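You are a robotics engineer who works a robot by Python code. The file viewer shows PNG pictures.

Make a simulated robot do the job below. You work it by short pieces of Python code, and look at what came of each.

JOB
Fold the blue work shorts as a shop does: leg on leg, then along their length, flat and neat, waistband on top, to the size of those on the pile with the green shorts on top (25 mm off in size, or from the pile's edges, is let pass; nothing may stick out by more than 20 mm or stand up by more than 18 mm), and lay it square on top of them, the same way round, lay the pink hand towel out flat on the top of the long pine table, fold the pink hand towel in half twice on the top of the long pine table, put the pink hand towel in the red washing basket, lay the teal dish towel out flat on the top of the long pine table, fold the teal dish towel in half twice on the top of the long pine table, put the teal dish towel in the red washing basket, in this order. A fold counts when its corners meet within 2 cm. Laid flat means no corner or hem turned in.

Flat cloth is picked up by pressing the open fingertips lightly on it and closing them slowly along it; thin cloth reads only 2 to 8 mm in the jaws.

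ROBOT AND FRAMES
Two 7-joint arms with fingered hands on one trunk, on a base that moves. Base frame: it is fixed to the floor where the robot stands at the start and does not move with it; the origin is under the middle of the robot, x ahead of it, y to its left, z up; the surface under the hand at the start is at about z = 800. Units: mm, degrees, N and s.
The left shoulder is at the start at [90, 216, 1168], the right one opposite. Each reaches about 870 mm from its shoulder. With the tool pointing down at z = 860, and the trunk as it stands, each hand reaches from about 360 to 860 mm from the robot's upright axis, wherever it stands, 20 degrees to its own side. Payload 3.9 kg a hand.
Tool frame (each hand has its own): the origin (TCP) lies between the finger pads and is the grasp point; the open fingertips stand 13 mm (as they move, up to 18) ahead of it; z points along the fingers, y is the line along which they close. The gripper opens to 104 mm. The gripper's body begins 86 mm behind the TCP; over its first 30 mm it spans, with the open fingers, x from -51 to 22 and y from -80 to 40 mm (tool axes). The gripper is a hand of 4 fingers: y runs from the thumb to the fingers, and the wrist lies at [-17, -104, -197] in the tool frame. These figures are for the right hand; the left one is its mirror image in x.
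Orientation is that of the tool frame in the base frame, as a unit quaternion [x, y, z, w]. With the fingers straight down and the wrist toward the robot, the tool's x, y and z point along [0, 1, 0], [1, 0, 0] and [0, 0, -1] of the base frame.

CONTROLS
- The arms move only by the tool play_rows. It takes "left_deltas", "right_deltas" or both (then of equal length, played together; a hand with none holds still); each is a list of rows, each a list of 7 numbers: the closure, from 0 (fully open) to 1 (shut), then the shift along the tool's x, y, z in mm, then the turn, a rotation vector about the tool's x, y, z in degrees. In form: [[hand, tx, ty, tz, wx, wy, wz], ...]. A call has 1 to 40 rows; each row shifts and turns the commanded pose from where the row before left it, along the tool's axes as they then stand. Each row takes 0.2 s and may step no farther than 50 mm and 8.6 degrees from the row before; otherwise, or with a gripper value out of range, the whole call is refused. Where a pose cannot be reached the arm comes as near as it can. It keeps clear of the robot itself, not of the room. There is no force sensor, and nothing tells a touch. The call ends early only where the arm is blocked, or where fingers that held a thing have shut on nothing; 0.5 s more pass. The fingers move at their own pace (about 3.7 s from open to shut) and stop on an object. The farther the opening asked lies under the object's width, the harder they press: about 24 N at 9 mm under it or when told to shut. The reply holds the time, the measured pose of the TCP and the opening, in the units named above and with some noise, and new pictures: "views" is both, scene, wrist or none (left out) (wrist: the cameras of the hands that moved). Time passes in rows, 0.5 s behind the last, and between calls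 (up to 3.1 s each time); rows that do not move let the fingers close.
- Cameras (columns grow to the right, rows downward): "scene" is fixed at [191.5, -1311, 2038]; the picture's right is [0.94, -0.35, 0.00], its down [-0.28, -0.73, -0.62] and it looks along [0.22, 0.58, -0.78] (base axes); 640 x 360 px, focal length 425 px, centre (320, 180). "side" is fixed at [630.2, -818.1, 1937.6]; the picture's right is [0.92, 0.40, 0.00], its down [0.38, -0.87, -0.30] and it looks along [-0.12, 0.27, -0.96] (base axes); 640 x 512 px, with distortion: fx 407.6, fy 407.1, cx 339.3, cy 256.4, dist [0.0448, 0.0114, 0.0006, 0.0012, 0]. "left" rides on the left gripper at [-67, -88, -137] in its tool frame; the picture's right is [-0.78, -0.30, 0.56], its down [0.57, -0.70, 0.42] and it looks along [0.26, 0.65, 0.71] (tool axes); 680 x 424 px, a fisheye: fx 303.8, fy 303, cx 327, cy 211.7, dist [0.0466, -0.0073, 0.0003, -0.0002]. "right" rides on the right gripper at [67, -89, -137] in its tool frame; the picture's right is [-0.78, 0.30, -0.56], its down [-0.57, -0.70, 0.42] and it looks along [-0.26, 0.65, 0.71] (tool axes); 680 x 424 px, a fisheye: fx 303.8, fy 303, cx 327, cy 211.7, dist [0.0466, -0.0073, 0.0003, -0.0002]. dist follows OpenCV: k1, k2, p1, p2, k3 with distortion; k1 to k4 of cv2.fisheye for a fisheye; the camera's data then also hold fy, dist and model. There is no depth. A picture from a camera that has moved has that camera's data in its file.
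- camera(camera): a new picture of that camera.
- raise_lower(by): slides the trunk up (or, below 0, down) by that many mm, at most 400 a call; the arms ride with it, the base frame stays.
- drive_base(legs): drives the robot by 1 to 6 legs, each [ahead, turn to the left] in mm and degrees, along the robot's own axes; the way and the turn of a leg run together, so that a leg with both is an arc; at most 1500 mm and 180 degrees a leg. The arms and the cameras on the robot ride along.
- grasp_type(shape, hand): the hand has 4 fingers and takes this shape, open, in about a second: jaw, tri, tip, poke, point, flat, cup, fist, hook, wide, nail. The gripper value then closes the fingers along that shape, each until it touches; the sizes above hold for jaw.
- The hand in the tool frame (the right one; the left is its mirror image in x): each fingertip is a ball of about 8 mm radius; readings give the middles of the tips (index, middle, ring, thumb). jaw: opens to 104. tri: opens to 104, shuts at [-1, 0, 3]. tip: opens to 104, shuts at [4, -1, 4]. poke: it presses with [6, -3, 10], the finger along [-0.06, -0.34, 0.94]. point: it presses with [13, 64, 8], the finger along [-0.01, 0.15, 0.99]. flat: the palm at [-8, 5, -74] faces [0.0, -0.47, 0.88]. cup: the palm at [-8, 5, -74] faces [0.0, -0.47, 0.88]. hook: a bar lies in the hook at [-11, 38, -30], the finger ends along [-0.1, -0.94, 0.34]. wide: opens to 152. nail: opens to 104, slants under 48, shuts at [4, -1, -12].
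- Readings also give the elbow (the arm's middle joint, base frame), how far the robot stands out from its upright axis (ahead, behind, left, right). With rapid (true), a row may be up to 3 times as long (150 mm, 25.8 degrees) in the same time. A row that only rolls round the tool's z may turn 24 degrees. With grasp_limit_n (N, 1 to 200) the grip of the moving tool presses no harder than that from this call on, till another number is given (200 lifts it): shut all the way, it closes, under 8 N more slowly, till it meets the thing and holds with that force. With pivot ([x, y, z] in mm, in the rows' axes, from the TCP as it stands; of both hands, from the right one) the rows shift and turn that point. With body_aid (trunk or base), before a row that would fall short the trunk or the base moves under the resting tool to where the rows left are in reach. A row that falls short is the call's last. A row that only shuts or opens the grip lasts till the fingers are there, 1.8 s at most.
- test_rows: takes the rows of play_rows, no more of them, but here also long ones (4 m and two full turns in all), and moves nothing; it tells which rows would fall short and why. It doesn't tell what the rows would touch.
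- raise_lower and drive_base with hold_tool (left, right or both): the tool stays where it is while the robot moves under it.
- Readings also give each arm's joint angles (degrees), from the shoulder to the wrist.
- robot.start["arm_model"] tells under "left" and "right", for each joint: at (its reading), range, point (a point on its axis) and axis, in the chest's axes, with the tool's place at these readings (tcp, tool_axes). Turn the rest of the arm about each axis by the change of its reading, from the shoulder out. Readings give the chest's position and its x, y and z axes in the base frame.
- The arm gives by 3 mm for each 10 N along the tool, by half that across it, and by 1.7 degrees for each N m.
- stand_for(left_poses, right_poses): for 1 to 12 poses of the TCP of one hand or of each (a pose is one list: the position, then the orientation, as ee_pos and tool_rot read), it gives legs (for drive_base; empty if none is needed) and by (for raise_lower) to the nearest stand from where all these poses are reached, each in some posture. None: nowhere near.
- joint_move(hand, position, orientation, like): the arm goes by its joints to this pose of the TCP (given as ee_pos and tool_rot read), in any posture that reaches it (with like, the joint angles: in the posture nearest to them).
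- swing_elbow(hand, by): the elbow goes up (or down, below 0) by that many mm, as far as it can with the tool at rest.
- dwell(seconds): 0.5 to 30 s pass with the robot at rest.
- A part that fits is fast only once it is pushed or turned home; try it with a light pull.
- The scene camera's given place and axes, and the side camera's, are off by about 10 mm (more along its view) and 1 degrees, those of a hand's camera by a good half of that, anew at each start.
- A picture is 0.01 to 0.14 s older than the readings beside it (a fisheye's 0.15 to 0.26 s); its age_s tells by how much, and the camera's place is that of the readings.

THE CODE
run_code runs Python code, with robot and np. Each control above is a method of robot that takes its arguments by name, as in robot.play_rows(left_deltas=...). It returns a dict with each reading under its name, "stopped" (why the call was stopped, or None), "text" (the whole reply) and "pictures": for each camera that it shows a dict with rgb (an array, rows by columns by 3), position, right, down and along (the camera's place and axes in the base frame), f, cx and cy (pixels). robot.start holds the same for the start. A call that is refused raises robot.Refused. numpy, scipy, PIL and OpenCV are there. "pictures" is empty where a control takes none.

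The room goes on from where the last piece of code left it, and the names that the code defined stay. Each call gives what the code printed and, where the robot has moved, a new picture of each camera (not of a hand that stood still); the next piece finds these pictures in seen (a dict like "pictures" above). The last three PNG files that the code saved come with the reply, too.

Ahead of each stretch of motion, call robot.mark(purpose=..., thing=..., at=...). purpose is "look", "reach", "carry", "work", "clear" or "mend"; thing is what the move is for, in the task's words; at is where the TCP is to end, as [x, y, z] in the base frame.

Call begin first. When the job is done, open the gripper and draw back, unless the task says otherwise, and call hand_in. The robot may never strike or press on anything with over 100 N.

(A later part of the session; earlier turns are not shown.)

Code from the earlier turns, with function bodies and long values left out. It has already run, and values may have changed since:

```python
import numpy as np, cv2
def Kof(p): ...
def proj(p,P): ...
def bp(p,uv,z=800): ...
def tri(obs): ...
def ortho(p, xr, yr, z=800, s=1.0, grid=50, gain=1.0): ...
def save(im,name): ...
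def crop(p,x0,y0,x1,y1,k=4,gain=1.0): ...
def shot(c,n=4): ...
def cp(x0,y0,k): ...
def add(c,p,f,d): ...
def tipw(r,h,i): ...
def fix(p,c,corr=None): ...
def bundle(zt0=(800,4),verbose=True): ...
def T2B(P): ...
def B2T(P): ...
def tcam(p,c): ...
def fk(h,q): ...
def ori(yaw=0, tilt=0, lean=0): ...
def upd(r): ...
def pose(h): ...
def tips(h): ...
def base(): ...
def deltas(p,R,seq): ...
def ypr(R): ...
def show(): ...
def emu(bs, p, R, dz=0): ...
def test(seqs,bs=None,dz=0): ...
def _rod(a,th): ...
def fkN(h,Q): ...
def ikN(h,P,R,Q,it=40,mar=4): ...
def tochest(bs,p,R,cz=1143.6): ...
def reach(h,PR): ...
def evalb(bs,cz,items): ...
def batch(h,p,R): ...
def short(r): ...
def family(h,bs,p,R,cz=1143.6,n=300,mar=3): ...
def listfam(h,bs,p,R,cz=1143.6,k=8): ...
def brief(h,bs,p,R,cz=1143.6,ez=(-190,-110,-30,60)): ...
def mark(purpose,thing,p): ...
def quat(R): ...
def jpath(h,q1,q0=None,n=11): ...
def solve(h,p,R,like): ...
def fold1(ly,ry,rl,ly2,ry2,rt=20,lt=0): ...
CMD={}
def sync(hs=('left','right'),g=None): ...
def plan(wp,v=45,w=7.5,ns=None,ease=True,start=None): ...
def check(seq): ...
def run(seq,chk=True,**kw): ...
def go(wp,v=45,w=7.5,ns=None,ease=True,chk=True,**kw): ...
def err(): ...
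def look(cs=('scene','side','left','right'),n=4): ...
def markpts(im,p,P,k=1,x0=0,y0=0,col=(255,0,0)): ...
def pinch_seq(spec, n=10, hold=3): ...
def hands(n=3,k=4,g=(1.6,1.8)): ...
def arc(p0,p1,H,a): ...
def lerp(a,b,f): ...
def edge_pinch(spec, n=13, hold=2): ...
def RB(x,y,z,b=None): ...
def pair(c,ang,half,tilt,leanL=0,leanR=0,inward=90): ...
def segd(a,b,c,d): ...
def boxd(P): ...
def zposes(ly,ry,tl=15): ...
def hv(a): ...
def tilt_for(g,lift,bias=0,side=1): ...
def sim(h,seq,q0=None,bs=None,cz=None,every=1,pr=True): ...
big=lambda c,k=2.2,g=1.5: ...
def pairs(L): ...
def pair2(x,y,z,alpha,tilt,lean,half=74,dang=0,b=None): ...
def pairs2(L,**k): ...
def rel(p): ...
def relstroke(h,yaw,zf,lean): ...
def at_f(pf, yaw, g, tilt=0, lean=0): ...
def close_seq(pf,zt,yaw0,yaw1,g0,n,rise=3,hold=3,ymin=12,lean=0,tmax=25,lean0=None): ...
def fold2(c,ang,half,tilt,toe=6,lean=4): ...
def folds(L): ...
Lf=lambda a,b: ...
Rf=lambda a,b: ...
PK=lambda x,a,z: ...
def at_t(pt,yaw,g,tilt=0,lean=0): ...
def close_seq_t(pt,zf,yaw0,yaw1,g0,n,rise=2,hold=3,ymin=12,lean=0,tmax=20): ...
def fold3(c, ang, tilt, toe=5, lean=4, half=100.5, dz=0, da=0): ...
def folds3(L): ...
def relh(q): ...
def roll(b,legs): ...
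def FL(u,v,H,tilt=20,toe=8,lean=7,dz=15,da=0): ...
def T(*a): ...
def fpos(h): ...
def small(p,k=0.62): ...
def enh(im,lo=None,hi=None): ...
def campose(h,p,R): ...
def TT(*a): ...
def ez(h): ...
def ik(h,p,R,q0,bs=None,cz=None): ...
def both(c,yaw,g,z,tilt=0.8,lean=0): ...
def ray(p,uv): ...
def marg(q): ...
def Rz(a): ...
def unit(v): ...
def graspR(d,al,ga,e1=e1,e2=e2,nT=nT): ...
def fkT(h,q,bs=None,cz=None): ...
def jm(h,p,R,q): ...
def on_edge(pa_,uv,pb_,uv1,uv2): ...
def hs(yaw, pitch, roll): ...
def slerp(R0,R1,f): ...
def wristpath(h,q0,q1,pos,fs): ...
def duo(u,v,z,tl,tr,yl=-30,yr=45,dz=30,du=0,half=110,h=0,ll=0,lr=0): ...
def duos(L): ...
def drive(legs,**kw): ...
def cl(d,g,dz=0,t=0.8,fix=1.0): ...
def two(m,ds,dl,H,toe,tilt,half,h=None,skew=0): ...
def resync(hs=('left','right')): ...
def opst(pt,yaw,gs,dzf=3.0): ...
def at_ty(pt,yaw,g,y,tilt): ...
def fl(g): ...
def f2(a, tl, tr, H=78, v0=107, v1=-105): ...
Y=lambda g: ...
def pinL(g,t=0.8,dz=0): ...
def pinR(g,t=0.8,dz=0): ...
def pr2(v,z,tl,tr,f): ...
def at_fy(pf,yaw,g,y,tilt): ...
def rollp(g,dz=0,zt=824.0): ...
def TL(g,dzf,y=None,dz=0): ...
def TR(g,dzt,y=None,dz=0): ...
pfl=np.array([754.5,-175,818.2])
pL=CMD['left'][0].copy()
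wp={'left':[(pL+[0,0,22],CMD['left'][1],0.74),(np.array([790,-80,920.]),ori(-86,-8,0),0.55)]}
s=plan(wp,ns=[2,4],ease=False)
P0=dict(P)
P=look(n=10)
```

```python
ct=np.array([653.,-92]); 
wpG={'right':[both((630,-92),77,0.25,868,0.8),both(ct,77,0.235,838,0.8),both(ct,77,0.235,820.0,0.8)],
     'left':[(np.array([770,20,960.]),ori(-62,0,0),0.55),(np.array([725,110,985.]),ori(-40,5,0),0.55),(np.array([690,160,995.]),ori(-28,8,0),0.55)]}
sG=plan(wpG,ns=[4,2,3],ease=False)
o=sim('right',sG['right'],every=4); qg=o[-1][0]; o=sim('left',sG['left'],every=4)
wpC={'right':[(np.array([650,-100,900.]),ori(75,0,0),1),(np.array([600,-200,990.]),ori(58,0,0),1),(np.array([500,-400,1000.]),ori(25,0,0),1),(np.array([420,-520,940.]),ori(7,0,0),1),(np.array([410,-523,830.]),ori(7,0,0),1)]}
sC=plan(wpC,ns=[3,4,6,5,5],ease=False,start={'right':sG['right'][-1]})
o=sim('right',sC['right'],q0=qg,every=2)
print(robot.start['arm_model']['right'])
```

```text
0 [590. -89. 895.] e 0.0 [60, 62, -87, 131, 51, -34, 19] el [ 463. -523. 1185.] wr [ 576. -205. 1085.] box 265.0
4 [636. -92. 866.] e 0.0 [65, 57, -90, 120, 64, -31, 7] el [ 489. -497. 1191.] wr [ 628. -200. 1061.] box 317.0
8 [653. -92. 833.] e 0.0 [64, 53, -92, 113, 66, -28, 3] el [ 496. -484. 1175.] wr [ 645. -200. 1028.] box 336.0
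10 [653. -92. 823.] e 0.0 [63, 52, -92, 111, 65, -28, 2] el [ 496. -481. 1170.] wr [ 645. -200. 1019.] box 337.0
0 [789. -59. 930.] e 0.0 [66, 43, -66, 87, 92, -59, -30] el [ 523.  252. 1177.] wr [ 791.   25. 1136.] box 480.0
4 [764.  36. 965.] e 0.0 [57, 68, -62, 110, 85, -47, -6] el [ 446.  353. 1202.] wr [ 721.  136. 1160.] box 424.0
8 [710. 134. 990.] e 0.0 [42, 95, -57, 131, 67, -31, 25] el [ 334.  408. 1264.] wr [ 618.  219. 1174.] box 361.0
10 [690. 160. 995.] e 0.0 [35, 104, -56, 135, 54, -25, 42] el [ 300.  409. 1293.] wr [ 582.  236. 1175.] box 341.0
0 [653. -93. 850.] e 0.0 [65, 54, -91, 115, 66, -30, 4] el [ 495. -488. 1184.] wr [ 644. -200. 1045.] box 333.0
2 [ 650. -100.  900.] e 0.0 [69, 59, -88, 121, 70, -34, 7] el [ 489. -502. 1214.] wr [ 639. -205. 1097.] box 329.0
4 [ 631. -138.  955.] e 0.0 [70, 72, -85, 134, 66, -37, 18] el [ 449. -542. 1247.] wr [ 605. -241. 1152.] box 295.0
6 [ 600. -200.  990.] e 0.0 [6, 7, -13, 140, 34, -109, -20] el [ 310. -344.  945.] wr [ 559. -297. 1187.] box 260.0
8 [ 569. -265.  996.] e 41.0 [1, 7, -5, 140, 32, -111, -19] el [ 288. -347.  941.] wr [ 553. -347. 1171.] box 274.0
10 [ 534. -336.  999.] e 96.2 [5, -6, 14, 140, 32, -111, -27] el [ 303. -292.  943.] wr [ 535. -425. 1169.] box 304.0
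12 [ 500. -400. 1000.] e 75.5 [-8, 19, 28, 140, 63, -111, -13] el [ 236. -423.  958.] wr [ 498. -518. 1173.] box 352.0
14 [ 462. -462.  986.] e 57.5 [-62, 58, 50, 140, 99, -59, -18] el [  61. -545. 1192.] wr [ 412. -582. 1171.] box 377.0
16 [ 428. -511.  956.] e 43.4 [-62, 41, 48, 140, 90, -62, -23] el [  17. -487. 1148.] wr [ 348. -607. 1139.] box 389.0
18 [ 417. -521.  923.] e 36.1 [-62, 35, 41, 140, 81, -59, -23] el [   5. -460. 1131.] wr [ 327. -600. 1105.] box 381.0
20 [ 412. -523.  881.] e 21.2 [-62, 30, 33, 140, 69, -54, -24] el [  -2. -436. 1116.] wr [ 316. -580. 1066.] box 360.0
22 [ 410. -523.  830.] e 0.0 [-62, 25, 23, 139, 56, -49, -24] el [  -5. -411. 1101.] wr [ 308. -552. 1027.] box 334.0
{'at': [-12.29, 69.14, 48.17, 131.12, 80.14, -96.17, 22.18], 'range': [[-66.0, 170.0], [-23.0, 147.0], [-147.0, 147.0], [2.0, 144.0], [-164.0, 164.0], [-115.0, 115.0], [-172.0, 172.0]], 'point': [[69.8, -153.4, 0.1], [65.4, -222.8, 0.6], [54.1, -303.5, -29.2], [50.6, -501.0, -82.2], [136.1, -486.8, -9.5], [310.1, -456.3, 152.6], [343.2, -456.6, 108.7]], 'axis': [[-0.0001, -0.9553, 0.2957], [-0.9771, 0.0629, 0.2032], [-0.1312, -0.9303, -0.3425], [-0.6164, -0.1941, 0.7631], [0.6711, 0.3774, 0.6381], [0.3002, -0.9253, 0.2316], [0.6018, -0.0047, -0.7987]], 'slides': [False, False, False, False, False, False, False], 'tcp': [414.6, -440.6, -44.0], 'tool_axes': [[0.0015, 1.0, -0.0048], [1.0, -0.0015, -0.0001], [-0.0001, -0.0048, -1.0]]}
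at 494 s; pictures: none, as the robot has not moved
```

```python
for cz in (1360,1400):
    dz=cz-1229
    st=(sG['right'][-1][0]+[0,0,dz+10],sG['right'][-1][1],1)
    wpC={'right':[(np.array([660,-220,1000.]),ori(52,0,0),1),(np.array([610,-390,1000.]),ori(22,0,0),1),(np.array([500,-500,990.]),ori(9,0,0),1),(np.array([418,-522,935.]),ori(7,0,0),1),(np.array([410,-523,830.]),ori(7,0,0),1)]}
    sC=plan(wpC,ns=[4,5,4,4,4],ease=False,start={'right':st})
    o=sim('right',sC['right'],q0=qg,cz=cz,every=2)
```

```text
0 [ 657. -123.  977.] e 0.0 [62, 59, -90, 117, 60, -29, 10] el [ 477. -509. 1314.] wr [ 638. -230. 1173.] box 328.0
2 [ 660. -187.  997.] e 0.0 [56, 70, -86, 124, 51, -30, 22] el [ 432. -551. 1329.] wr [ 619. -286. 1193.] box 316.0
4 [ 657. -254. 1000.] e 0.0 [49, 81, -82, 128, 43, -29, 34] el [ 385. -579. 1344.] wr [ 597. -341. 1197.] box 311.0
6 [ 638. -324. 1000.] e 0.0 [38, 92, -78, 131, 31, -25, 48] el [ 332. -598. 1369.] wr [ 561. -397. 1197.] box 307.0
8 [ 610. -390. 1000.] e 0.0 [24, 102, -71, 131, 13, -20, 71] el [ 289. -603. 1405.] wr [ 519. -445. 1196.] box 307.0
10 [ 559. -456.  997.] e 0.0 [24, 114, -78, 123, -53, -4, 141] el [ 261. -592. 1456.] wr [ 463. -500. 1194.] box 319.0
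12 [ 500. -500.  990.] e 3.7 [85, 129, -143, 122, -74, 1, 150] el [ 180. -580. 1445.] wr [ 401. -528. 1188.] box 322.0
14 [ 449. -515.  969.] e 11.6 [59, 125, -127, 123, -89, -11, 168] el [ 201. -578. 1471.] wr [ 349. -531. 1166.] box 314.0
16 [ 418. -522.  935.] e 10.9 [52, 118, -130, 119, -88, -22, 168] el [ 228. -588. 1458.] wr [ 317. -537. 1132.] box 322.0
18 [ 412. -523.  890.] e 7.6 [14, 108, -96, 112, -84, -29, 168] el [ 259. -602. 1420.] wr [ 311. -542. 1087.] box 337.0
20 [ 410. -523.  830.] e 5.0 [-20, 93, -57, 100, -89, -23, 168] el [ 226. -607. 1354.] wr [ 309. -546. 1027.] box 362.0
0 [ 657. -123. 1003.] e 0.0 [60, 57, -91, 115, 59, -28, 10] el [ 477. -506. 1345.] wr [ 638. -230. 1198.] box 329.0
2 [ 660. -187. 1000.] e 0.0 [52, 67, -86, 119, 47, -28, 23] el [ 433. -545. 1345.] wr [ 619. -286. 1197.] box 317.0
4 [ 657. -254. 1000.] e 0.0 [43, 76, -81, 122, 37, -27, 35] el [ 387. -574. 1353.] wr [ 597. -341. 1197.] box 312.0
6 [ 638. -324. 1000.] e 0.0 [30, 86, -74, 125, 25, -24, 49] el [ 335. -596. 1374.] wr [ 561. -397. 1197.] box 308.0
8 [ 610. -390. 1000.] e 0.0 [14, 95, -63, 126, 10, -21, 69] el [ 289. -606. 1402.] wr [ 519. -445. 1196.] box 309.0
10 [ 559. -456.  997.] e 0.0 [-23, 103, -34, 119, -28, -9, 111] el [ 251. -604. 1445.] wr [ 463. -500. 1194.] box 321.0
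12 [ 500. -500.  990.] e 0.2 [-62, 81, 3, 126, 7, -14, 59] el [ 135. -588. 1406.] wr [ 399. -533. 1186.] box 328.0
14 [ 449. -515.  969.] e 0.0 [-62, 52, 9, 131, 42, -27, 4] el [  40. -517. 1331.] wr [ 348. -547. 1166.] box 335.0
16 [ 418. -522.  935.] e 0.0 [-62, 44, 8, 127, 46, -27, -8] el [  20. -485. 1309.] wr [ 316. -551. 1132.] box 345.0
18 [ 412. -523.  890.] e 0.0 [-57, 42, 3, 120, 45, -23, -11] el [  30. -482. 1286.] wr [ 311. -552. 1086.] box 361.0
20 [ 410. -523.  830.] e 0.0 [-50, 41, -4, 109, 46, -18, -15] el [  51. -481. 1254.] wr [ 308. -552. 1027.] box 388.0
at 494 s; pictures: none, as the robot has not moved
```

```python
q1=sim('right',plan({'right':[(np.array([653,-92,960.]),ori(77,0,0),1)]},ns=[5],ease=False,start={'right':sG['right'][-1]})['right'],q0=qg,pr=False)[-1][0]
print(q1.round())
for bu in (0,-50):
    bs=np.array([bu,-94.4,0.]); du=bu-180.5
    st=(np.array([653+du,-92,960.]),ori(77,0,0),1)
    wpC={'right':[(np.array([490,-210,985.]),ori(56,-6,0),1),(np.array([485,-380,985.]),ori(28,-10,0),1),(np.array([440,-495,975.]),ori(12,-8,0),1),(np.array([412,-522,925.]),ori(7,-3,0),1),(np.array([410,-523,830.]),ori(7,0,0),1)]}
    sC=plan(wpC,ns=[4,5,4,3,4],ease=False,start={'right':st})
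    o=sim('right',sC['right'],q0=q1,bs=bs,every=2)
```

```text
[ 76.  62. -85. 124.  81. -38.   2.]
0 [ 479. -120.  969.] e 0.0 [77, 66, -85, 126, 81, -39, 6] el [ 296. -517. 1258.] wr [ 465. -220. 1168.] box 335.0
2 [ 489. -179.  983.] e 0.0 [77, 75, -84, 129, 80, -42, 13] el [ 263. -543. 1276.] wr [ 461. -265. 1187.] box 334.0
4 [ 490. -243.  985.] e 0.0 [76, 85, -85, 132, 79, -43, 18] el [ 223. -567. 1289.] wr [ 452. -316. 1192.] box 336.0
6 [ 488. -313.  985.] e 0.0 [74, 95, -86, 133, 79, -43, 21] el [ 178. -583. 1302.] wr [ 441. -374. 1195.] box 348.0
8 [ 485. -380.  985.] e 0.0 [72, 102, -87, 133, 80, -43, 24] el [ 141. -590. 1312.] wr [ 432. -427. 1197.] box 367.0
10 [ 467. -446.  982.] e 0.0 [70, 112, -89, 133, 82, -38, 22] el [  95. -591. 1326.] wr [ 404. -487. 1193.] box 383.0
12 [ 440. -495.  975.] e 0.0 [67, 120, -92, 134, 79, -33, 24] el [  57. -586. 1338.] wr [ 369. -527. 1184.] box 390.0
14 [ 417. -518.  946.] e 0.0 [62, 123, -98, 135, 65, -22, 33] el [  40. -581. 1343.] wr [ 333. -547. 1150.] box 386.0
16 [ 411. -522.  904.] e 0.0 [64, 120, -113, 130, 33, -13, 59] el [  51. -588. 1330.] wr [ 317. -551. 1105.] box 381.0
18 [ 410. -523.  857.] e 2.1 [89, 112, -143, 111, -46, -1, 137] el [  85. -595. 1310.] wr [ 312. -550. 1056.] box 377.0
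19 [ 410. -523.  830.] e 3.6 [37, 107, -89, 107, -73, -1, 168] el [ 101. -599. 1294.] wr [ 309. -548. 1027.] box 375.0
0 [ 447. -120.  969.] e 0.0 [77, 65, -84, 122, 84, -39, 3] el [ 253. -510. 1257.] wr [ 433. -220. 1168.] box 353.0
2 [ 484. -179.  983.] e 0.0 [78, 70, -84, 119, 87, -43, 5] el [ 235. -526. 1271.] wr [ 457. -265. 1187.] box 380.0
4 [ 490. -243.  985.] e 0.0 [78, 78, -85, 121, 85, -44, 11] el [ 203. -550. 1282.] wr [ 452. -316. 1192.] box 384.0
6 [ 488. -313.  985.] e 0.0 [76, 87, -85, 123, 84, -44, 16] el [ 165. -570. 1292.] wr [ 441. -374. 1195.] box 393.0
8 [ 485. -380.  985.] e 0.0 [75, 94, -86, 122, 84, -44, 20] el [ 133. -582. 1301.] wr [ 432. -427. 1197.] box 409.0
10 [ 467. -446.  982.] e 0.0 [72, 103, -88, 123, 84, -40, 20] el [  89. -591. 1312.] wr [ 404. -487. 1193.] box 420.0
12 [ 440. -495.  975.] e 0.0 [69, 111, -90, 125, 82, -36, 24] el [  51. -592. 1322.] wr [ 369. -527. 1184.] box 422.0
14 [ 417. -518.  946.] e 0.0 [64, 115, -95, 127, 70, -25, 32] el [  31. -591. 1326.] wr [ 333. -547. 1150.] box 414.0
16 [ 411. -522.  904.] e 0.0 [58, 112, -100, 124, 45, -16, 53] el [  40. -594. 1316.] wr [ 317. -551. 1105.] box 408.0
18 [ 410. -523.  857.] e 0.0 [47, 105, -98, 114, 7, -8, 89] el [  60. -599. 1292.] wr [ 311. -552. 1055.] box 405.0
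19 [ 410. -523.  830.] e 0.0 [32, 101, -84, 108, -11, -6, 105] el [  65. -603. 1268.] wr [ 308. -552. 1026.] box 405.0
at 494 s; pictures: none, as the robot has not moved
```

```python
qlow=np.array([30,35,-65,126,25,-75,35.])
for bu in (20,):
  for f in (0.3,0.5,0.7):
    bs=np.array([bu,-94.4,0.]); du=bu-180.5
    st=(np.array([653+du,-92,960.]),ori(77,0,0),1)
    a=ik('right',st[0],st[1],q1*(1-f)+qlow*f,bs=bs); print('f',f,a[0].round(),a[2].round())
    wpC={'right':[(np.array([505,-210,985.]),ori(56,0,0),1),(np.array([495,-380,985.]),ori(28,0,0),1),(np.array([445,-495,975.]),ori(12,0,0),1),(np.array([412,-522,925.]),ori(7,0,0),1),(np.array([410,-523,830.]),ori(7,0,0),1)]}
    sC=plan(wpC,ns=[4,5,4,3,4],ease=False,start={'right':st})
    o=sim('right',sC['right'],q0=a[0],bs=bs,every=4)
```

```text
f 0.3 [ 66.  60. -74. 124.  78. -45.   1.] [ 323. -507. 1207.]
0 [ 497. -120.  969.] e 0.0 [64, 65, -72, 127, 77, -45, 4] el [ 305. -526. 1217.] wr [ 481. -224. 1166.] box 331.0
4 [ 505. -243.  985.] e 0.0 [57, 88, -69, 136, 73, -39, 18] el [ 215. -583. 1261.] wr [ 451. -334. 1182.] box 322.0
8 [ 495. -380.  985.] e 0.0 [50, 110, -70, 138, 69, -28, 29] el [ 122. -593. 1320.] wr [ 411. -444. 1182.] box 344.0
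12 [ 445. -495.  975.] e 0.0 [45, 127, -79, 139, 64, -15, 37] el [  57. -568. 1370.] wr [ 346. -533. 1172.] box 370.0
16 [ 411. -522.  904.] e 0.0 [72, 124, -125, 130, 17, -9, 69] el [  46. -583. 1328.] wr [ 309. -552. 1101.] box 369.0
19 [ 410. -523.  830.] e 4.9 [56, 109, -111, 110, -75, -4, 168] el [ 115. -597. 1305.] wr [ 309. -546. 1027.] box 364.0
f 0.5 [ 59.  58. -67. 124.  76. -50.  -1.] [ 317. -507. 1180.]
0 [ 497. -120.  969.] e 0.0 [57, 63, -65, 126, 75, -50, 3] el [ 300. -527. 1190.] wr [ 481. -224. 1166.] box 331.0
4 [ 505. -243.  985.] e 0.0 [48, 86, -59, 135, 73, -43, 16] el [ 211. -586. 1241.] wr [ 451. -334. 1182.] box 322.0
8 [ 495. -380.  985.] e 0.0 [39, 110, -58, 138, 70, -28, 29] el [ 122. -593. 1319.] wr [ 411. -444. 1182.] box 344.0
12 [ 445. -495.  975.] e 0.0 [35, 128, -71, 138, 61, -12, 42] el [  65. -563. 1381.] wr [ 346. -533. 1172.] box 370.0
16 [ 411. -522.  904.] e 0.0 [70, 124, -123, 130, 15, -9, 71] el [  48. -583. 1330.] wr [ 309. -552. 1101.] box 369.0
19 [ 410. -523.  830.] e 4.9 [56, 109, -111, 110, -75, -4, 168] el [ 115. -597. 1305.] wr [ 309. -546. 1027.] box 364.0
f 0.7 [ 52.  54. -60. 123.  74. -56.  -2.] [ 310. -504. 1150.]
0 [ 497. -120.  969.] e 0.0 [51, 60, -57, 126, 73, -55, 1] el [ 294. -523. 1159.] wr [ 481. -224. 1166.] box 331.0
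4 [ 505. -243.  985.] e 0.0 [39, 82, -48, 135, 72, -48, 14] el [ 207. -587. 1214.] wr [ 451. -334. 1182.] box 322.0
8 [ 495. -380.  985.] e 0.0 [25, 110, -44, 137, 71, -29, 29] el [ 121. -593. 1317.] wr [ 411. -444. 1182.] box 344.0
12 [ 445. -495.  975.] e 0.0 [27, 130, -65, 138, 57, -9, 47] el [  72. -558. 1390.] wr [ 346. -533. 1172.] box 370.0
16 [ 411. -522.  904.] e 0.0 [69, 124, -122, 130, 13, -8, 73] el [  49. -583. 1331.] wr [ 309. -552. 1101.] box 369.0
19 [ 410. -523.  830.] e 4.9 [56, 109, -111, 110, -75, -4, 168] el [ 115. -597. 1305.] wr [ 309. -546. 1027.] box 364.0
at 494 s; pictures: none, as the robot has not moved
```

```python
roll(base(),[[-60,-55],[170,55]])
q1=sim('right',plan({'right':[(np.array([653,-92,985.]),ori(77,0,0),1)]},ns=[5],ease=False,start={'right':sG['right'][-1]})['right'],q0=qg,pr=False)[-1][0]
bs=np.array([129.5,-67.5,-55.]); p=np.r_[bs[:2],0]+Rz(-55)@np.array([472.5,2.4,985]); print(p)
st=(p,ori(22,0,0),1)
wpC={'right':[(np.array([405,-515,955.]),ori(9,0,0),1),(np.array([405,-523,830.]),ori(7,0,0),1),(np.array([405,-523,880.]),ori(7,0,0),1),(np.array([500,-400,880.]),ori(7,0,0),1),(np.array([570,-390,860.]),ori(0,0,0),1)]}
sC=plan(wpC,ns=[4,5,2,4,3],ease=False,start={'right':st})
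o=sim('right',sC['right'],q0=q1,bs=bs,every=2)
```

```text
[129.2 -67.7 -55. ] column u 13
[ 274.3 -143.2    0. ] column u 226
[ 402.5 -453.2  985. ]
0 [ 403. -473.  983.] e 0.0 [78, 64, -83, 123, 85, -39, 3] el [ -32. -554. 1260.] wr [ 310. -523. 1179.] box 347.0
2 [ 405. -506.  968.] e 0.0 [77, 64, -84, 120, 81, -38, 7] el [ -35. -554. 1253.] wr [ 307. -545. 1164.] box 363.0
4 [ 405. -517.  942.] e 0.0 [74, 63, -86, 118, 74, -35, 13] el [ -33. -555. 1239.] wr [ 304. -549. 1138.] box 365.0
6 [ 405. -521.  881.] e 0.0 [68, 58, -89, 112, 66, -31, 15] el [ -24. -553. 1206.] wr [ 304. -552. 1077.] box 367.0
8 [ 405. -523.  833.] e 0.0 [64, 54, -91, 107, 60, -28, 16] el [ -16. -549. 1177.] wr [ 303. -553. 1029.] box 368.0
10 [ 405. -523.  870.] e 0.0 [67, 57, -90, 111, 63, -30, 16] el [ -23. -553. 1199.] wr [ 303. -552. 1066.] box 367.0
12 [ 422. -494.  880.] e 0.0 [67, 55, -89, 113, 58, -34, 23] el [ -10. -552. 1193.] wr [ 321. -523. 1077.] box 353.0
14 [ 478. -415.  880.] e 0.0 [66, 41, -87, 110, 47, -41, 36] el [  49. -541. 1160.] wr [ 377. -445. 1077.] box 321.0
16 [ 526. -394.  876.] e 0.0 [67, 31, -87, 102, 45, -44, 40] el [  96. -524. 1146.] wr [ 423. -419. 1073.] box 326.0
18 [ 570. -390.  860.] e 0.0 [67, 21, -86, 90, 43, -44, 43] el [ 135. -500. 1132.] wr [ 465. -407. 1057.] box 341.0
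at 494 s; pictures: none, as the robot has not moved
```

```python
wpG={'right':[both((630,-92),77,0.25,868,0.8),both(ct,77,0.235,836,0.8),both(ct,77,0.235,819.6,0.8)],
     'left':[(np.array([760,90,940.]),ori(-56,0,0),0.55),(np.array([715,210,948.]),ori(-35,5,0),0.55),(np.array([655,325,950.]),ori(-12,8,0),0.55)]}
sG=plan(wpG,ns=[5,3,3],ease=False)
o=sim('left',sG['left'],every=3)
mark('reach','pink hand towel',sG['right'][-1][0])
r=run(sG); err()
s={'right':[both(ct,77,g,819.6,0.8) for g in np.arange(0.28,0.58,0.045)]}
r=run(s,grasp_limit_n=12); err()
P=look(n=4)
save(np.vstack([big('left',1.3,1.4),big('right',1.3,1.4)]),'a.png')
save(np.hstack([crop(P['side'],330,150,450,280,6,1.3),crop(P['scene'],265,100,385,230,6,1.3)]),'b.png')
```

```text
0 [788. -51. 924.] e 0.0 [66, 44, -66, 87, 92, -59, -31] el [ 521.  255. 1175.] wr [ 790.   32. 1131.] box 480.0
3 [771.  43. 936.] e 0.0 [57, 63, -63, 103, 89, -50, -17] el [ 459.  340. 1190.] wr [ 742.  137. 1136.] box 445.0
6 [741. 148. 945.] e 0.0 [46, 85, -59, 116, 86, -36, -4] el [ 372.  397. 1230.] wr [ 674.  240. 1137.] box 419.0
9 [693. 257. 949.] e 0.0 [32, 107, -60, 126, 71, -15, 21] el [ 288.  409. 1302.] wr [ 587.  326. 1133.] box 405.0
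11 [655. 325. 950.] e 0.0 [64, 117, -107, 122, 12, -2, 80] el [ 244.  402. 1327.] wr [ 531.  369. 1130.] box 403.0
left cmd [655. 325. 950.] g 0.55 err [1.7 0.2 0.3] rot [ 0.2 -0.2  0. ] gap 46.4 
    tipsT [[685.8, 308.6, 950.5], [689.0, 329.4, 950.4], [694.8, 350.0, 953.8], [626.3, 331.6, 942.6]] 
    tool [[-10.1, 31.6, 4.2], [10.9, 30.4, 4.0], [32.2, 32.3, 0.8], [0.0, -31.9, 3.4]]
right cmd [653.  -92.  823.1] g 0.23 err [2.2 1.5 3.4] rot [-0.2 -0.1  0.1] gap 80.0 
    tipsT [[655.1, -42.4, 823.3], [676.7, -47.3, 823.2], [699.0, -52.6, 826.9], [644.5, -136.6, 822.9]] 
    tool [[11.1, 46.8, 4.0], [-11.1, 47.0, 4.1], [-34.0, 46.9, 0.4], [0.0, -47.3, 2.8]]
left cmd [655. 325. 950.] g 0.55 err [1.8 0.4 0.1] rot [ 0.2 -0.2  0. ] gap 46.4 
    tipsT [[685.9, 308.9, 950.3], [689.1, 329.7, 950.2], [695.0, 350.2, 953.6], [626.4, 331.9, 942.4]] 
    tool [[-10.1, 31.6, 4.2], [10.9, 30.4, 4.0], [32.2, 32.3, 0.8], [0.0, -31.9, 3.4]]
right cmd [653.  -92.  823.1] g 0.55 err [2.6 2.3 3.8] rot [-0.3 -0.2  0. ] gap 39.4 
    tipsT [[652.8, -61.4, 824.7], [673.3, -63.3, 824.0], [691.9, -73.7, 827.6], [649.5, -112.2, 823.5]] 
    tool [[9.1, 26.9, 2.7], [-11.3, 29.7, 3.5], [-31.8, 23.8, -0.2], [0.8, -23.3, 2.9]]
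at 501 s; pictures: scene, right, left, side, a.png, b.png
```

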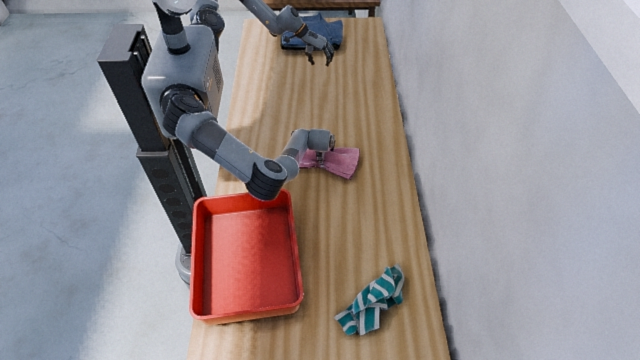

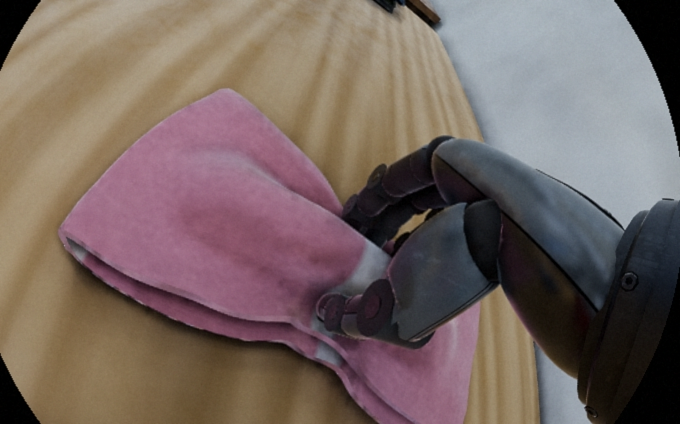

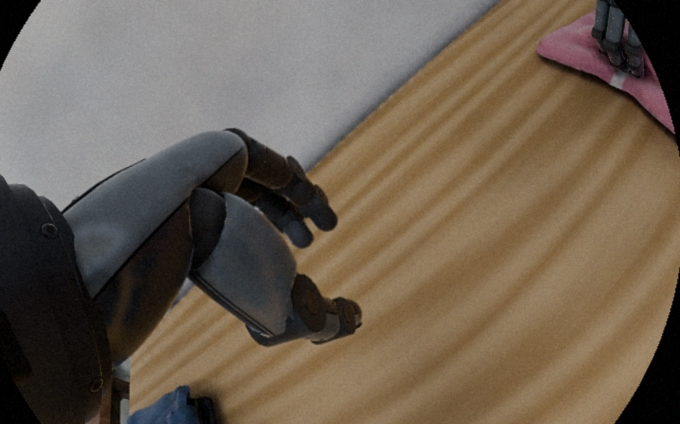

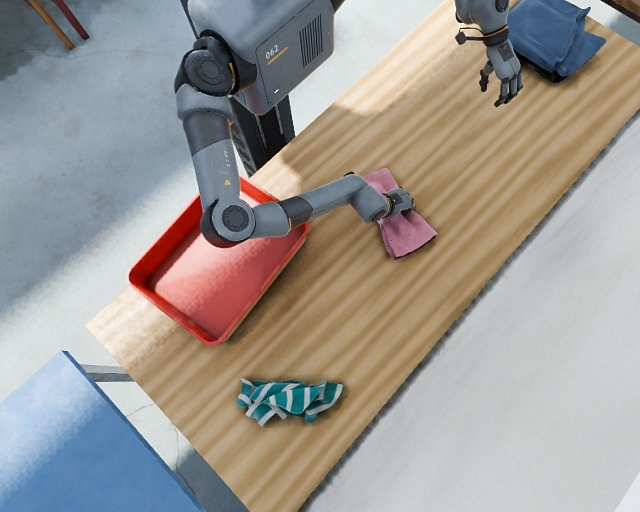

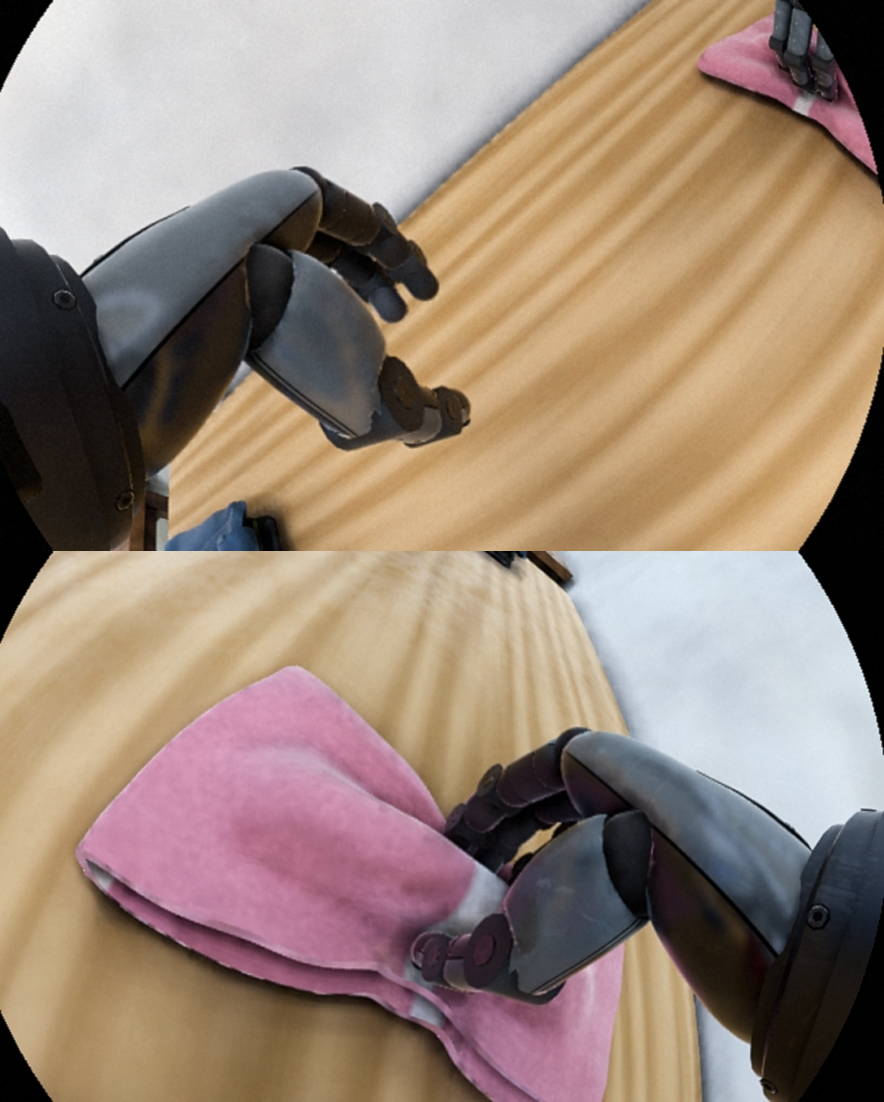

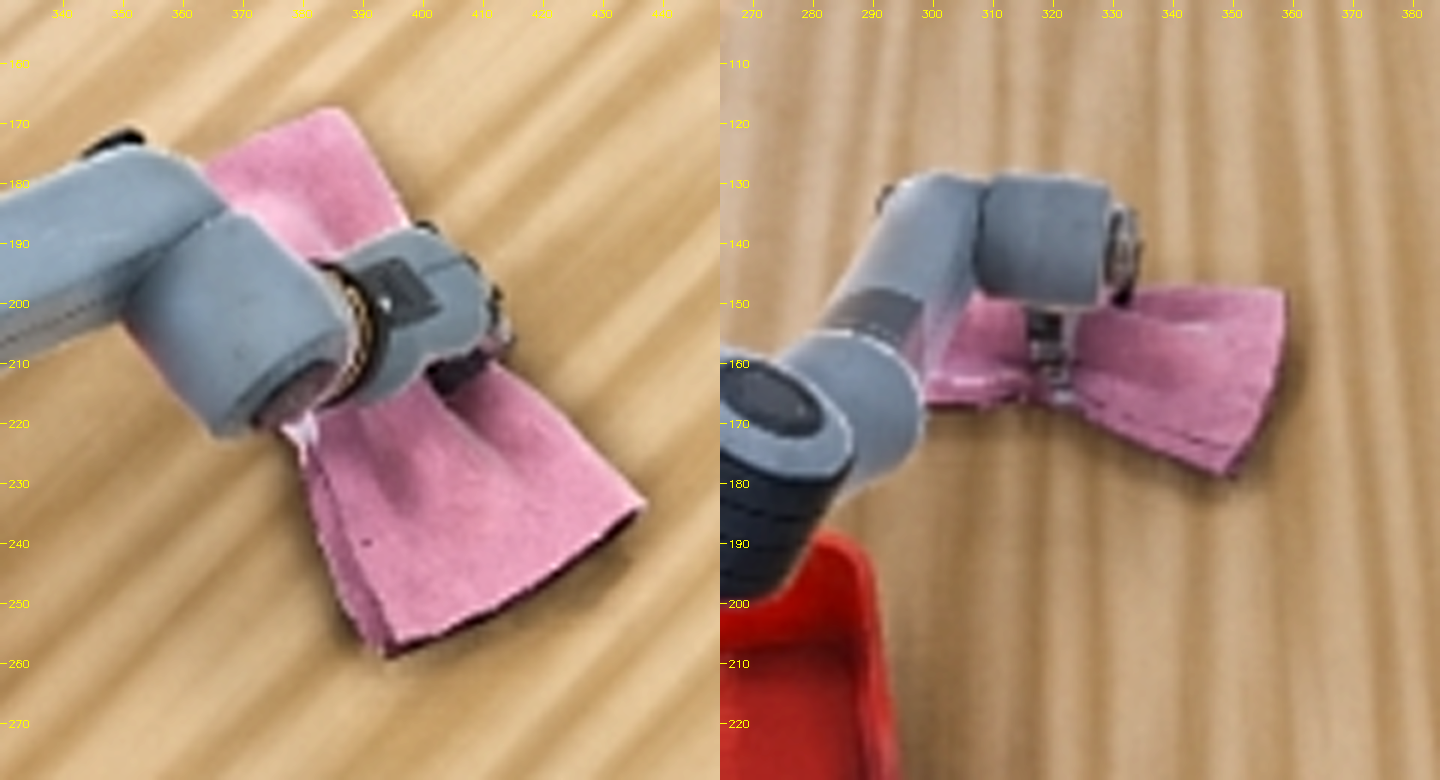

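```python
s=[both(ct,77,g,819.6+dz,0.8) for g,dz in ((0.6,0),(0.66,0),(0.72,0.3),(0.8,0.6),(0.9,1),(1,1.2),(1,1.5))]
s+=plan({'right':[(np.array([653,-92,840.]),ori(77,0.8,0),1),(np.array([653,-92,900.]),ori(77,0,0),1)]},ns=[2,3],ease=False,start={'right':s[-1]})['right']
mark('carry','pink hand towel',(405,-523,830))
r=run({'right':s}); err()
P=look(n=4)
save(np.vstack([big('left',1.3,1.4),big('right',1.3,1.4)]),'a.png')
save(np.hstack([crop(P['side'],330,150,450,280,6,1.3),crop(P['scene'],265,100,385,230,6,1.3)]),'b.png')
```

```text
left cmd [655. 325. 950.] g 0.55 err [2.2 0.1 0.1] rot [ 0.2 -0.2  0. ] gap 46.4 
    tipsT [[686.2, 308.6, 950.3], [689.4, 329.4, 950.2], [695.3, 349.9, 953.6], [626.7, 331.6, 942.4]] 
    tool [[-10.1, 31.6, 4.2], [10.9, 30.4, 4.0], [32.2, 32.3, 0.8], [0.0, -31.9, 3.4]]
right cmd [653. -92. 900.] g 1.00 err [2.1 0.8 1.5] rot [0.  0.1 0.1] gap 23.8 
    tipsT [[650.6, -69.7, 897.9], [670.5, -74.7, 897.5], [688.9, -80.6, 901.5], [650.9, -105.6, 899.9]] 
    tool [[9.3, 19.9, 3.6], [-11.3, 19.5, 4.0], [-30.5, 17.9, -0.1], [0.8, -15.0, 1.6]]
at 505 s; pictures: scene, right, side, a.png, b.png
```

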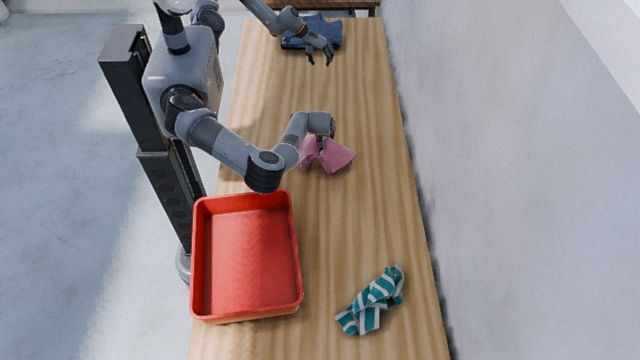

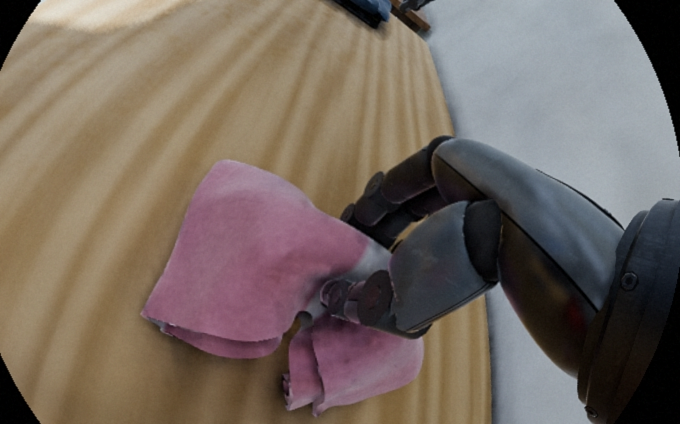

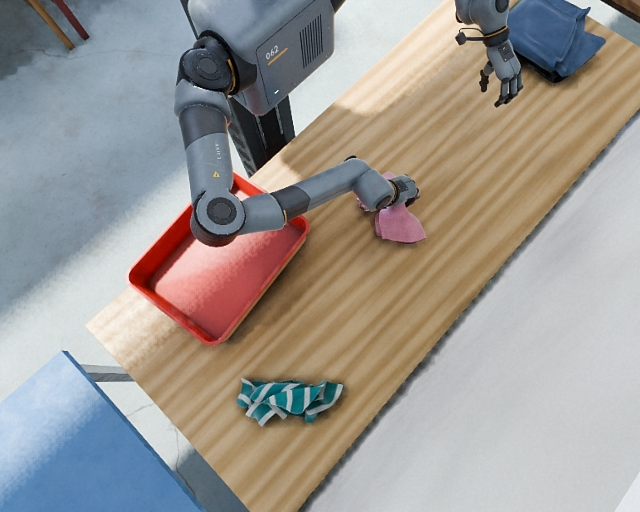

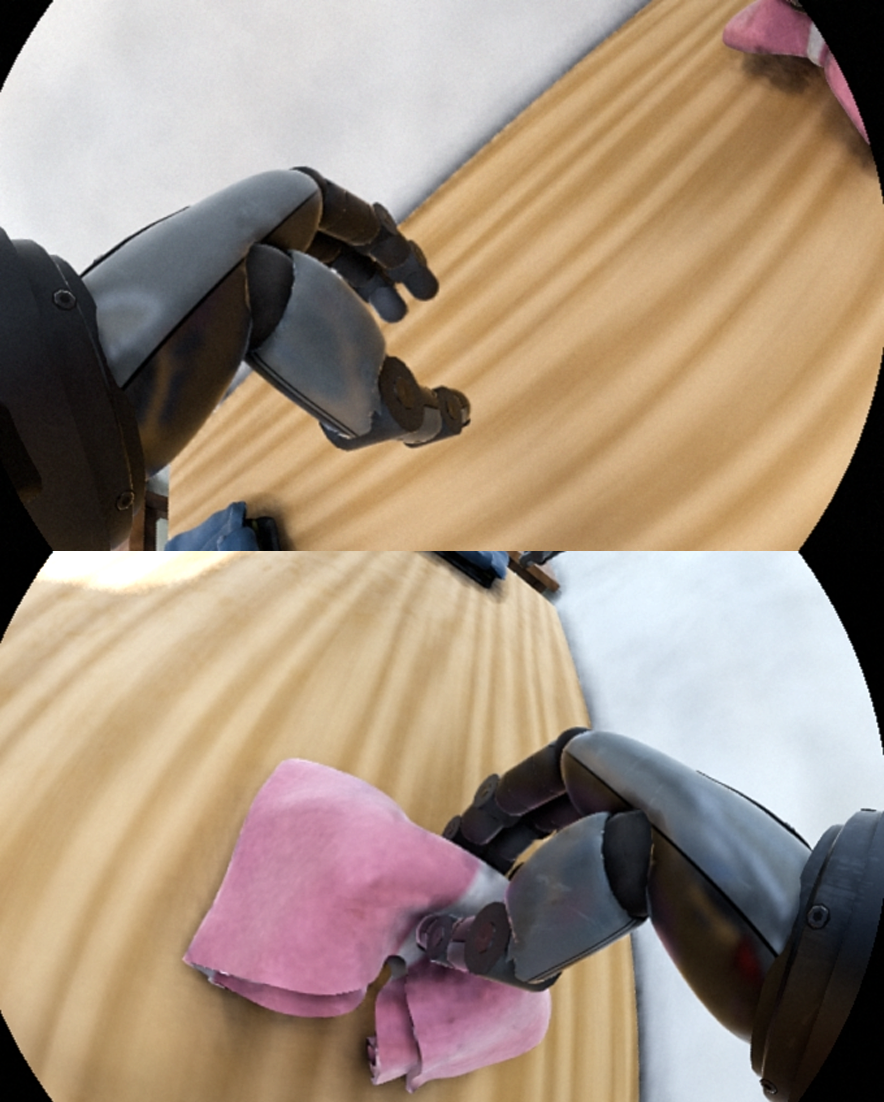

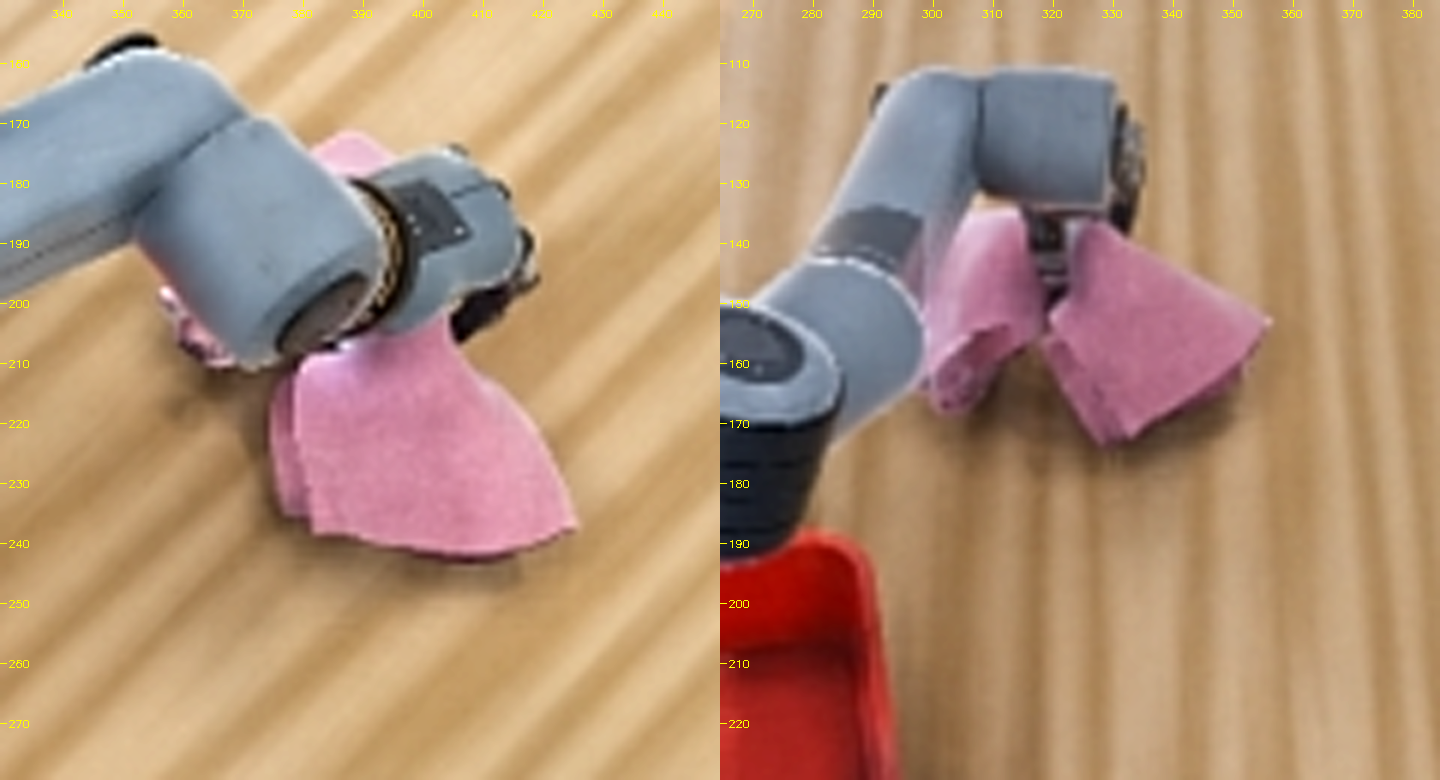

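```python
s=plan({'right':[(np.array([660,-92,1035.]),ori(77,0,0),1)]},ns=[5],ease=True)
o=sim('right',s['right'],every=4)
r=run(s)
P=look(('scene','side'),n=3)
save(np.hstack([crop(P['side'],330,130,450,260,6,1.3),crop(P['scene'],265,70,385,200,6,1.3)]),'b.png')
print(T(('side',(400,220)),('scene',(330,140))))
show()
```

```text
0 [653. -92. 909.] e 0.0 [71, 58, -88, 120, 74, -34, 3] el [ 495. -495. 1219.] wr [ 646. -198. 1106.] box 336.0
4 [ 659.  -92. 1006.] e 0.0 [80, 64, -81, 125, 89, -42, 0] el [ 488. -503. 1269.] wr [ 651. -198. 1203.] box 341.0
6 [ 660.  -92. 1035.] e 0.0 [82, 65, -78, 125, 94, -44, -1] el [ 486. -504. 1281.] wr [ 653. -198. 1232.] box 342.0
(array([ 699., -138.,  946.]), array([17.4, 17.4]))
t 507.3 stopped None base [180.5 -94.4   0. ] chest z 1229.1
left [657.3 325.  950. ] ypr [-12.    7.8  -0.2] gap 46.4 q [60.0, 117.0, -104.0, 122.0, 8.0, -2.0, 84.0] elb [ 249.  402. 1329.]
   tips [[-10.1, 31.6, 4.2], [10.9, 30.4, 4.0], [32.2, 32.3, 0.8], [0.0, -31.9, 3.4]]
right [ 662.6  -91.4 1037. ] ypr [77.  -0.1  0.1] gap 22.0 q [82.0, 65.0, -78.0, 125.0, 94.0, -45.0, -1.0] elb [ 488. -504. 1282.]
   tips [[7.9, 19.0, 4.8], [-11.3, 19.5, 4.0], [-30.5, 16.4, 1.2], [0.8, -16.4, 2.3]]
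at 508 s; pictures: scene, right, side, b.png
```

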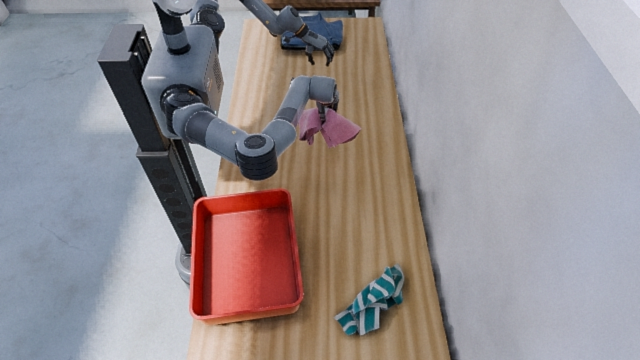

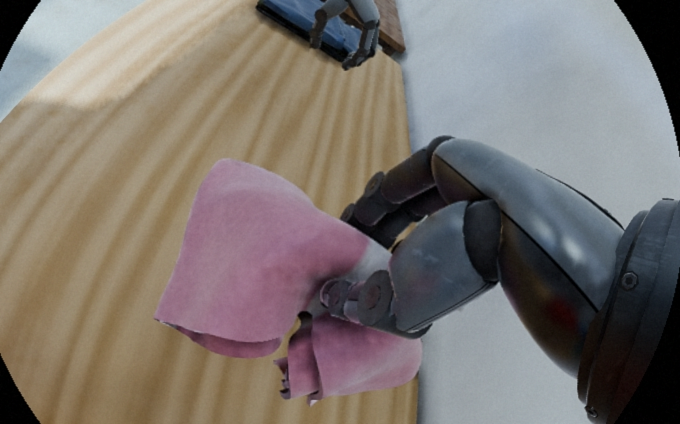

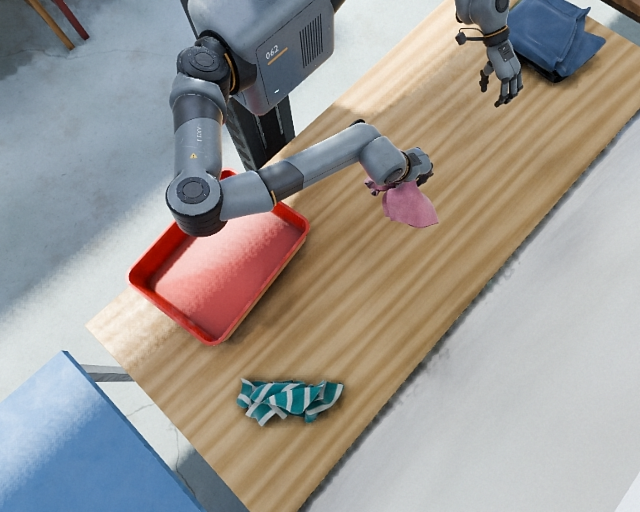

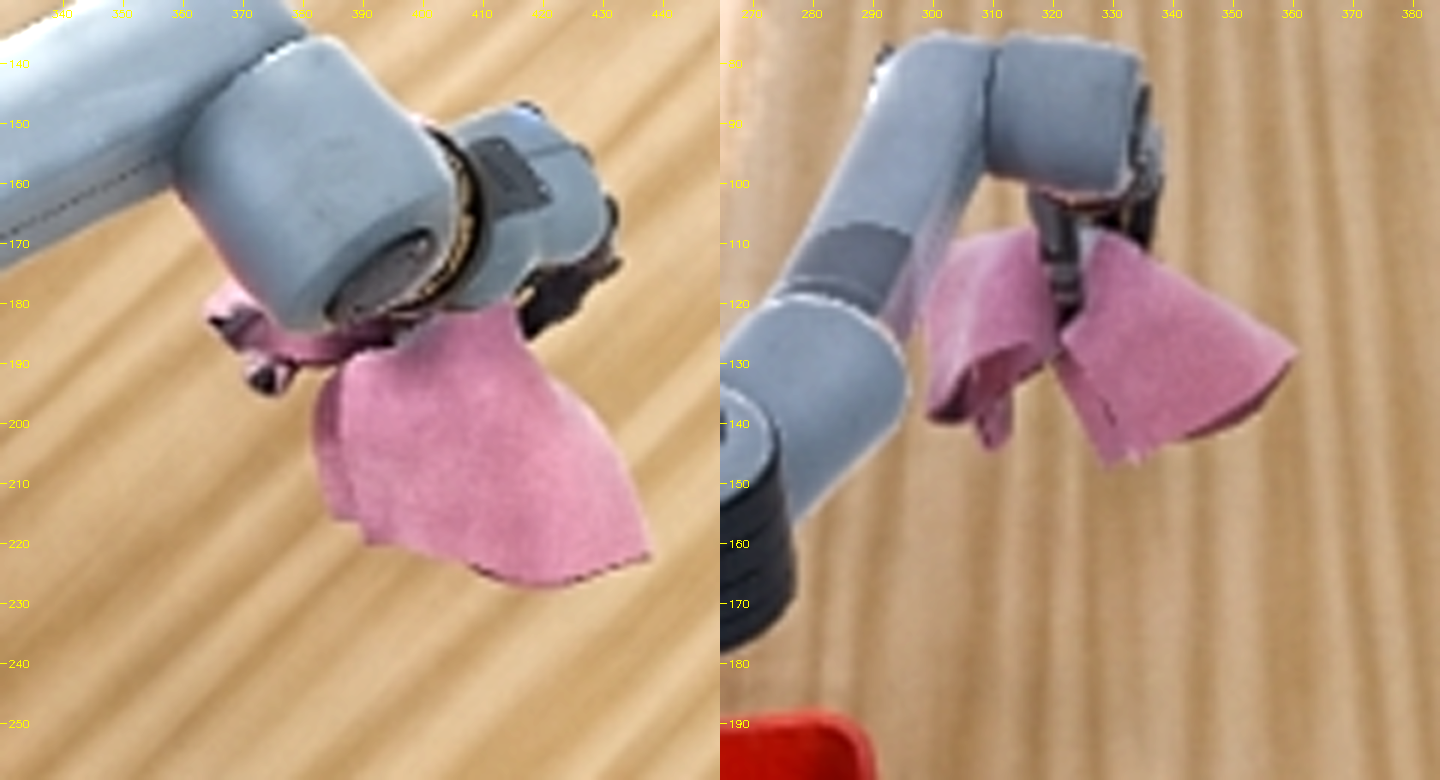

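```python
r=drive([[-60,-55]]); show()
P=look(n=3)
save(np.hstack([ortho(P['side'],(180,680),(-800,-250),890,1.2,50,1.0),ortho(P['scene'],(180,680),(-800,-250),890,1.2,50,1.0)]),'a.png')
save(big('right',1.6,1.3),'b.png')
save(ortho(P['right'],(180,680),(-800,-250),804,1.6,50,1.3),'c.png')
```

```text
t 511.4 stopped None base [132.9 -67.2 -54.2] chest z 1229.1
left [ 749.3 -209.5  950.1] ypr [-66.4   7.8  -0.1] gap 46.4 q [60.0, 117.0, -104.0, 122.0, 8.0, -2.0, 84.0] elb [ 574.  168. 1329.]
   tips [[-10.1, 31.6, 4.2], [10.9, 30.4, 4.0], [32.2, 32.3, 0.8], [0.0, -31.9, 3.4]]
right [ 413.3 -455.  1036.7] ypr [22.7 -0.1  0.1] gap 21.5 q [82.0, 65.0, -78.0, 125.0, 94.0, -45.0, -1.0] elb [ -23. -555. 1282.]
   tips [[8.2, 18.2, 3.5], [-11.1, 18.7, 3.5], [-30.5, 16.4, 1.2], [-1.8, -14.8, 2.6]]
at 513 s; pictures: scene, right, left, side, a.png, b.png, c.png
```

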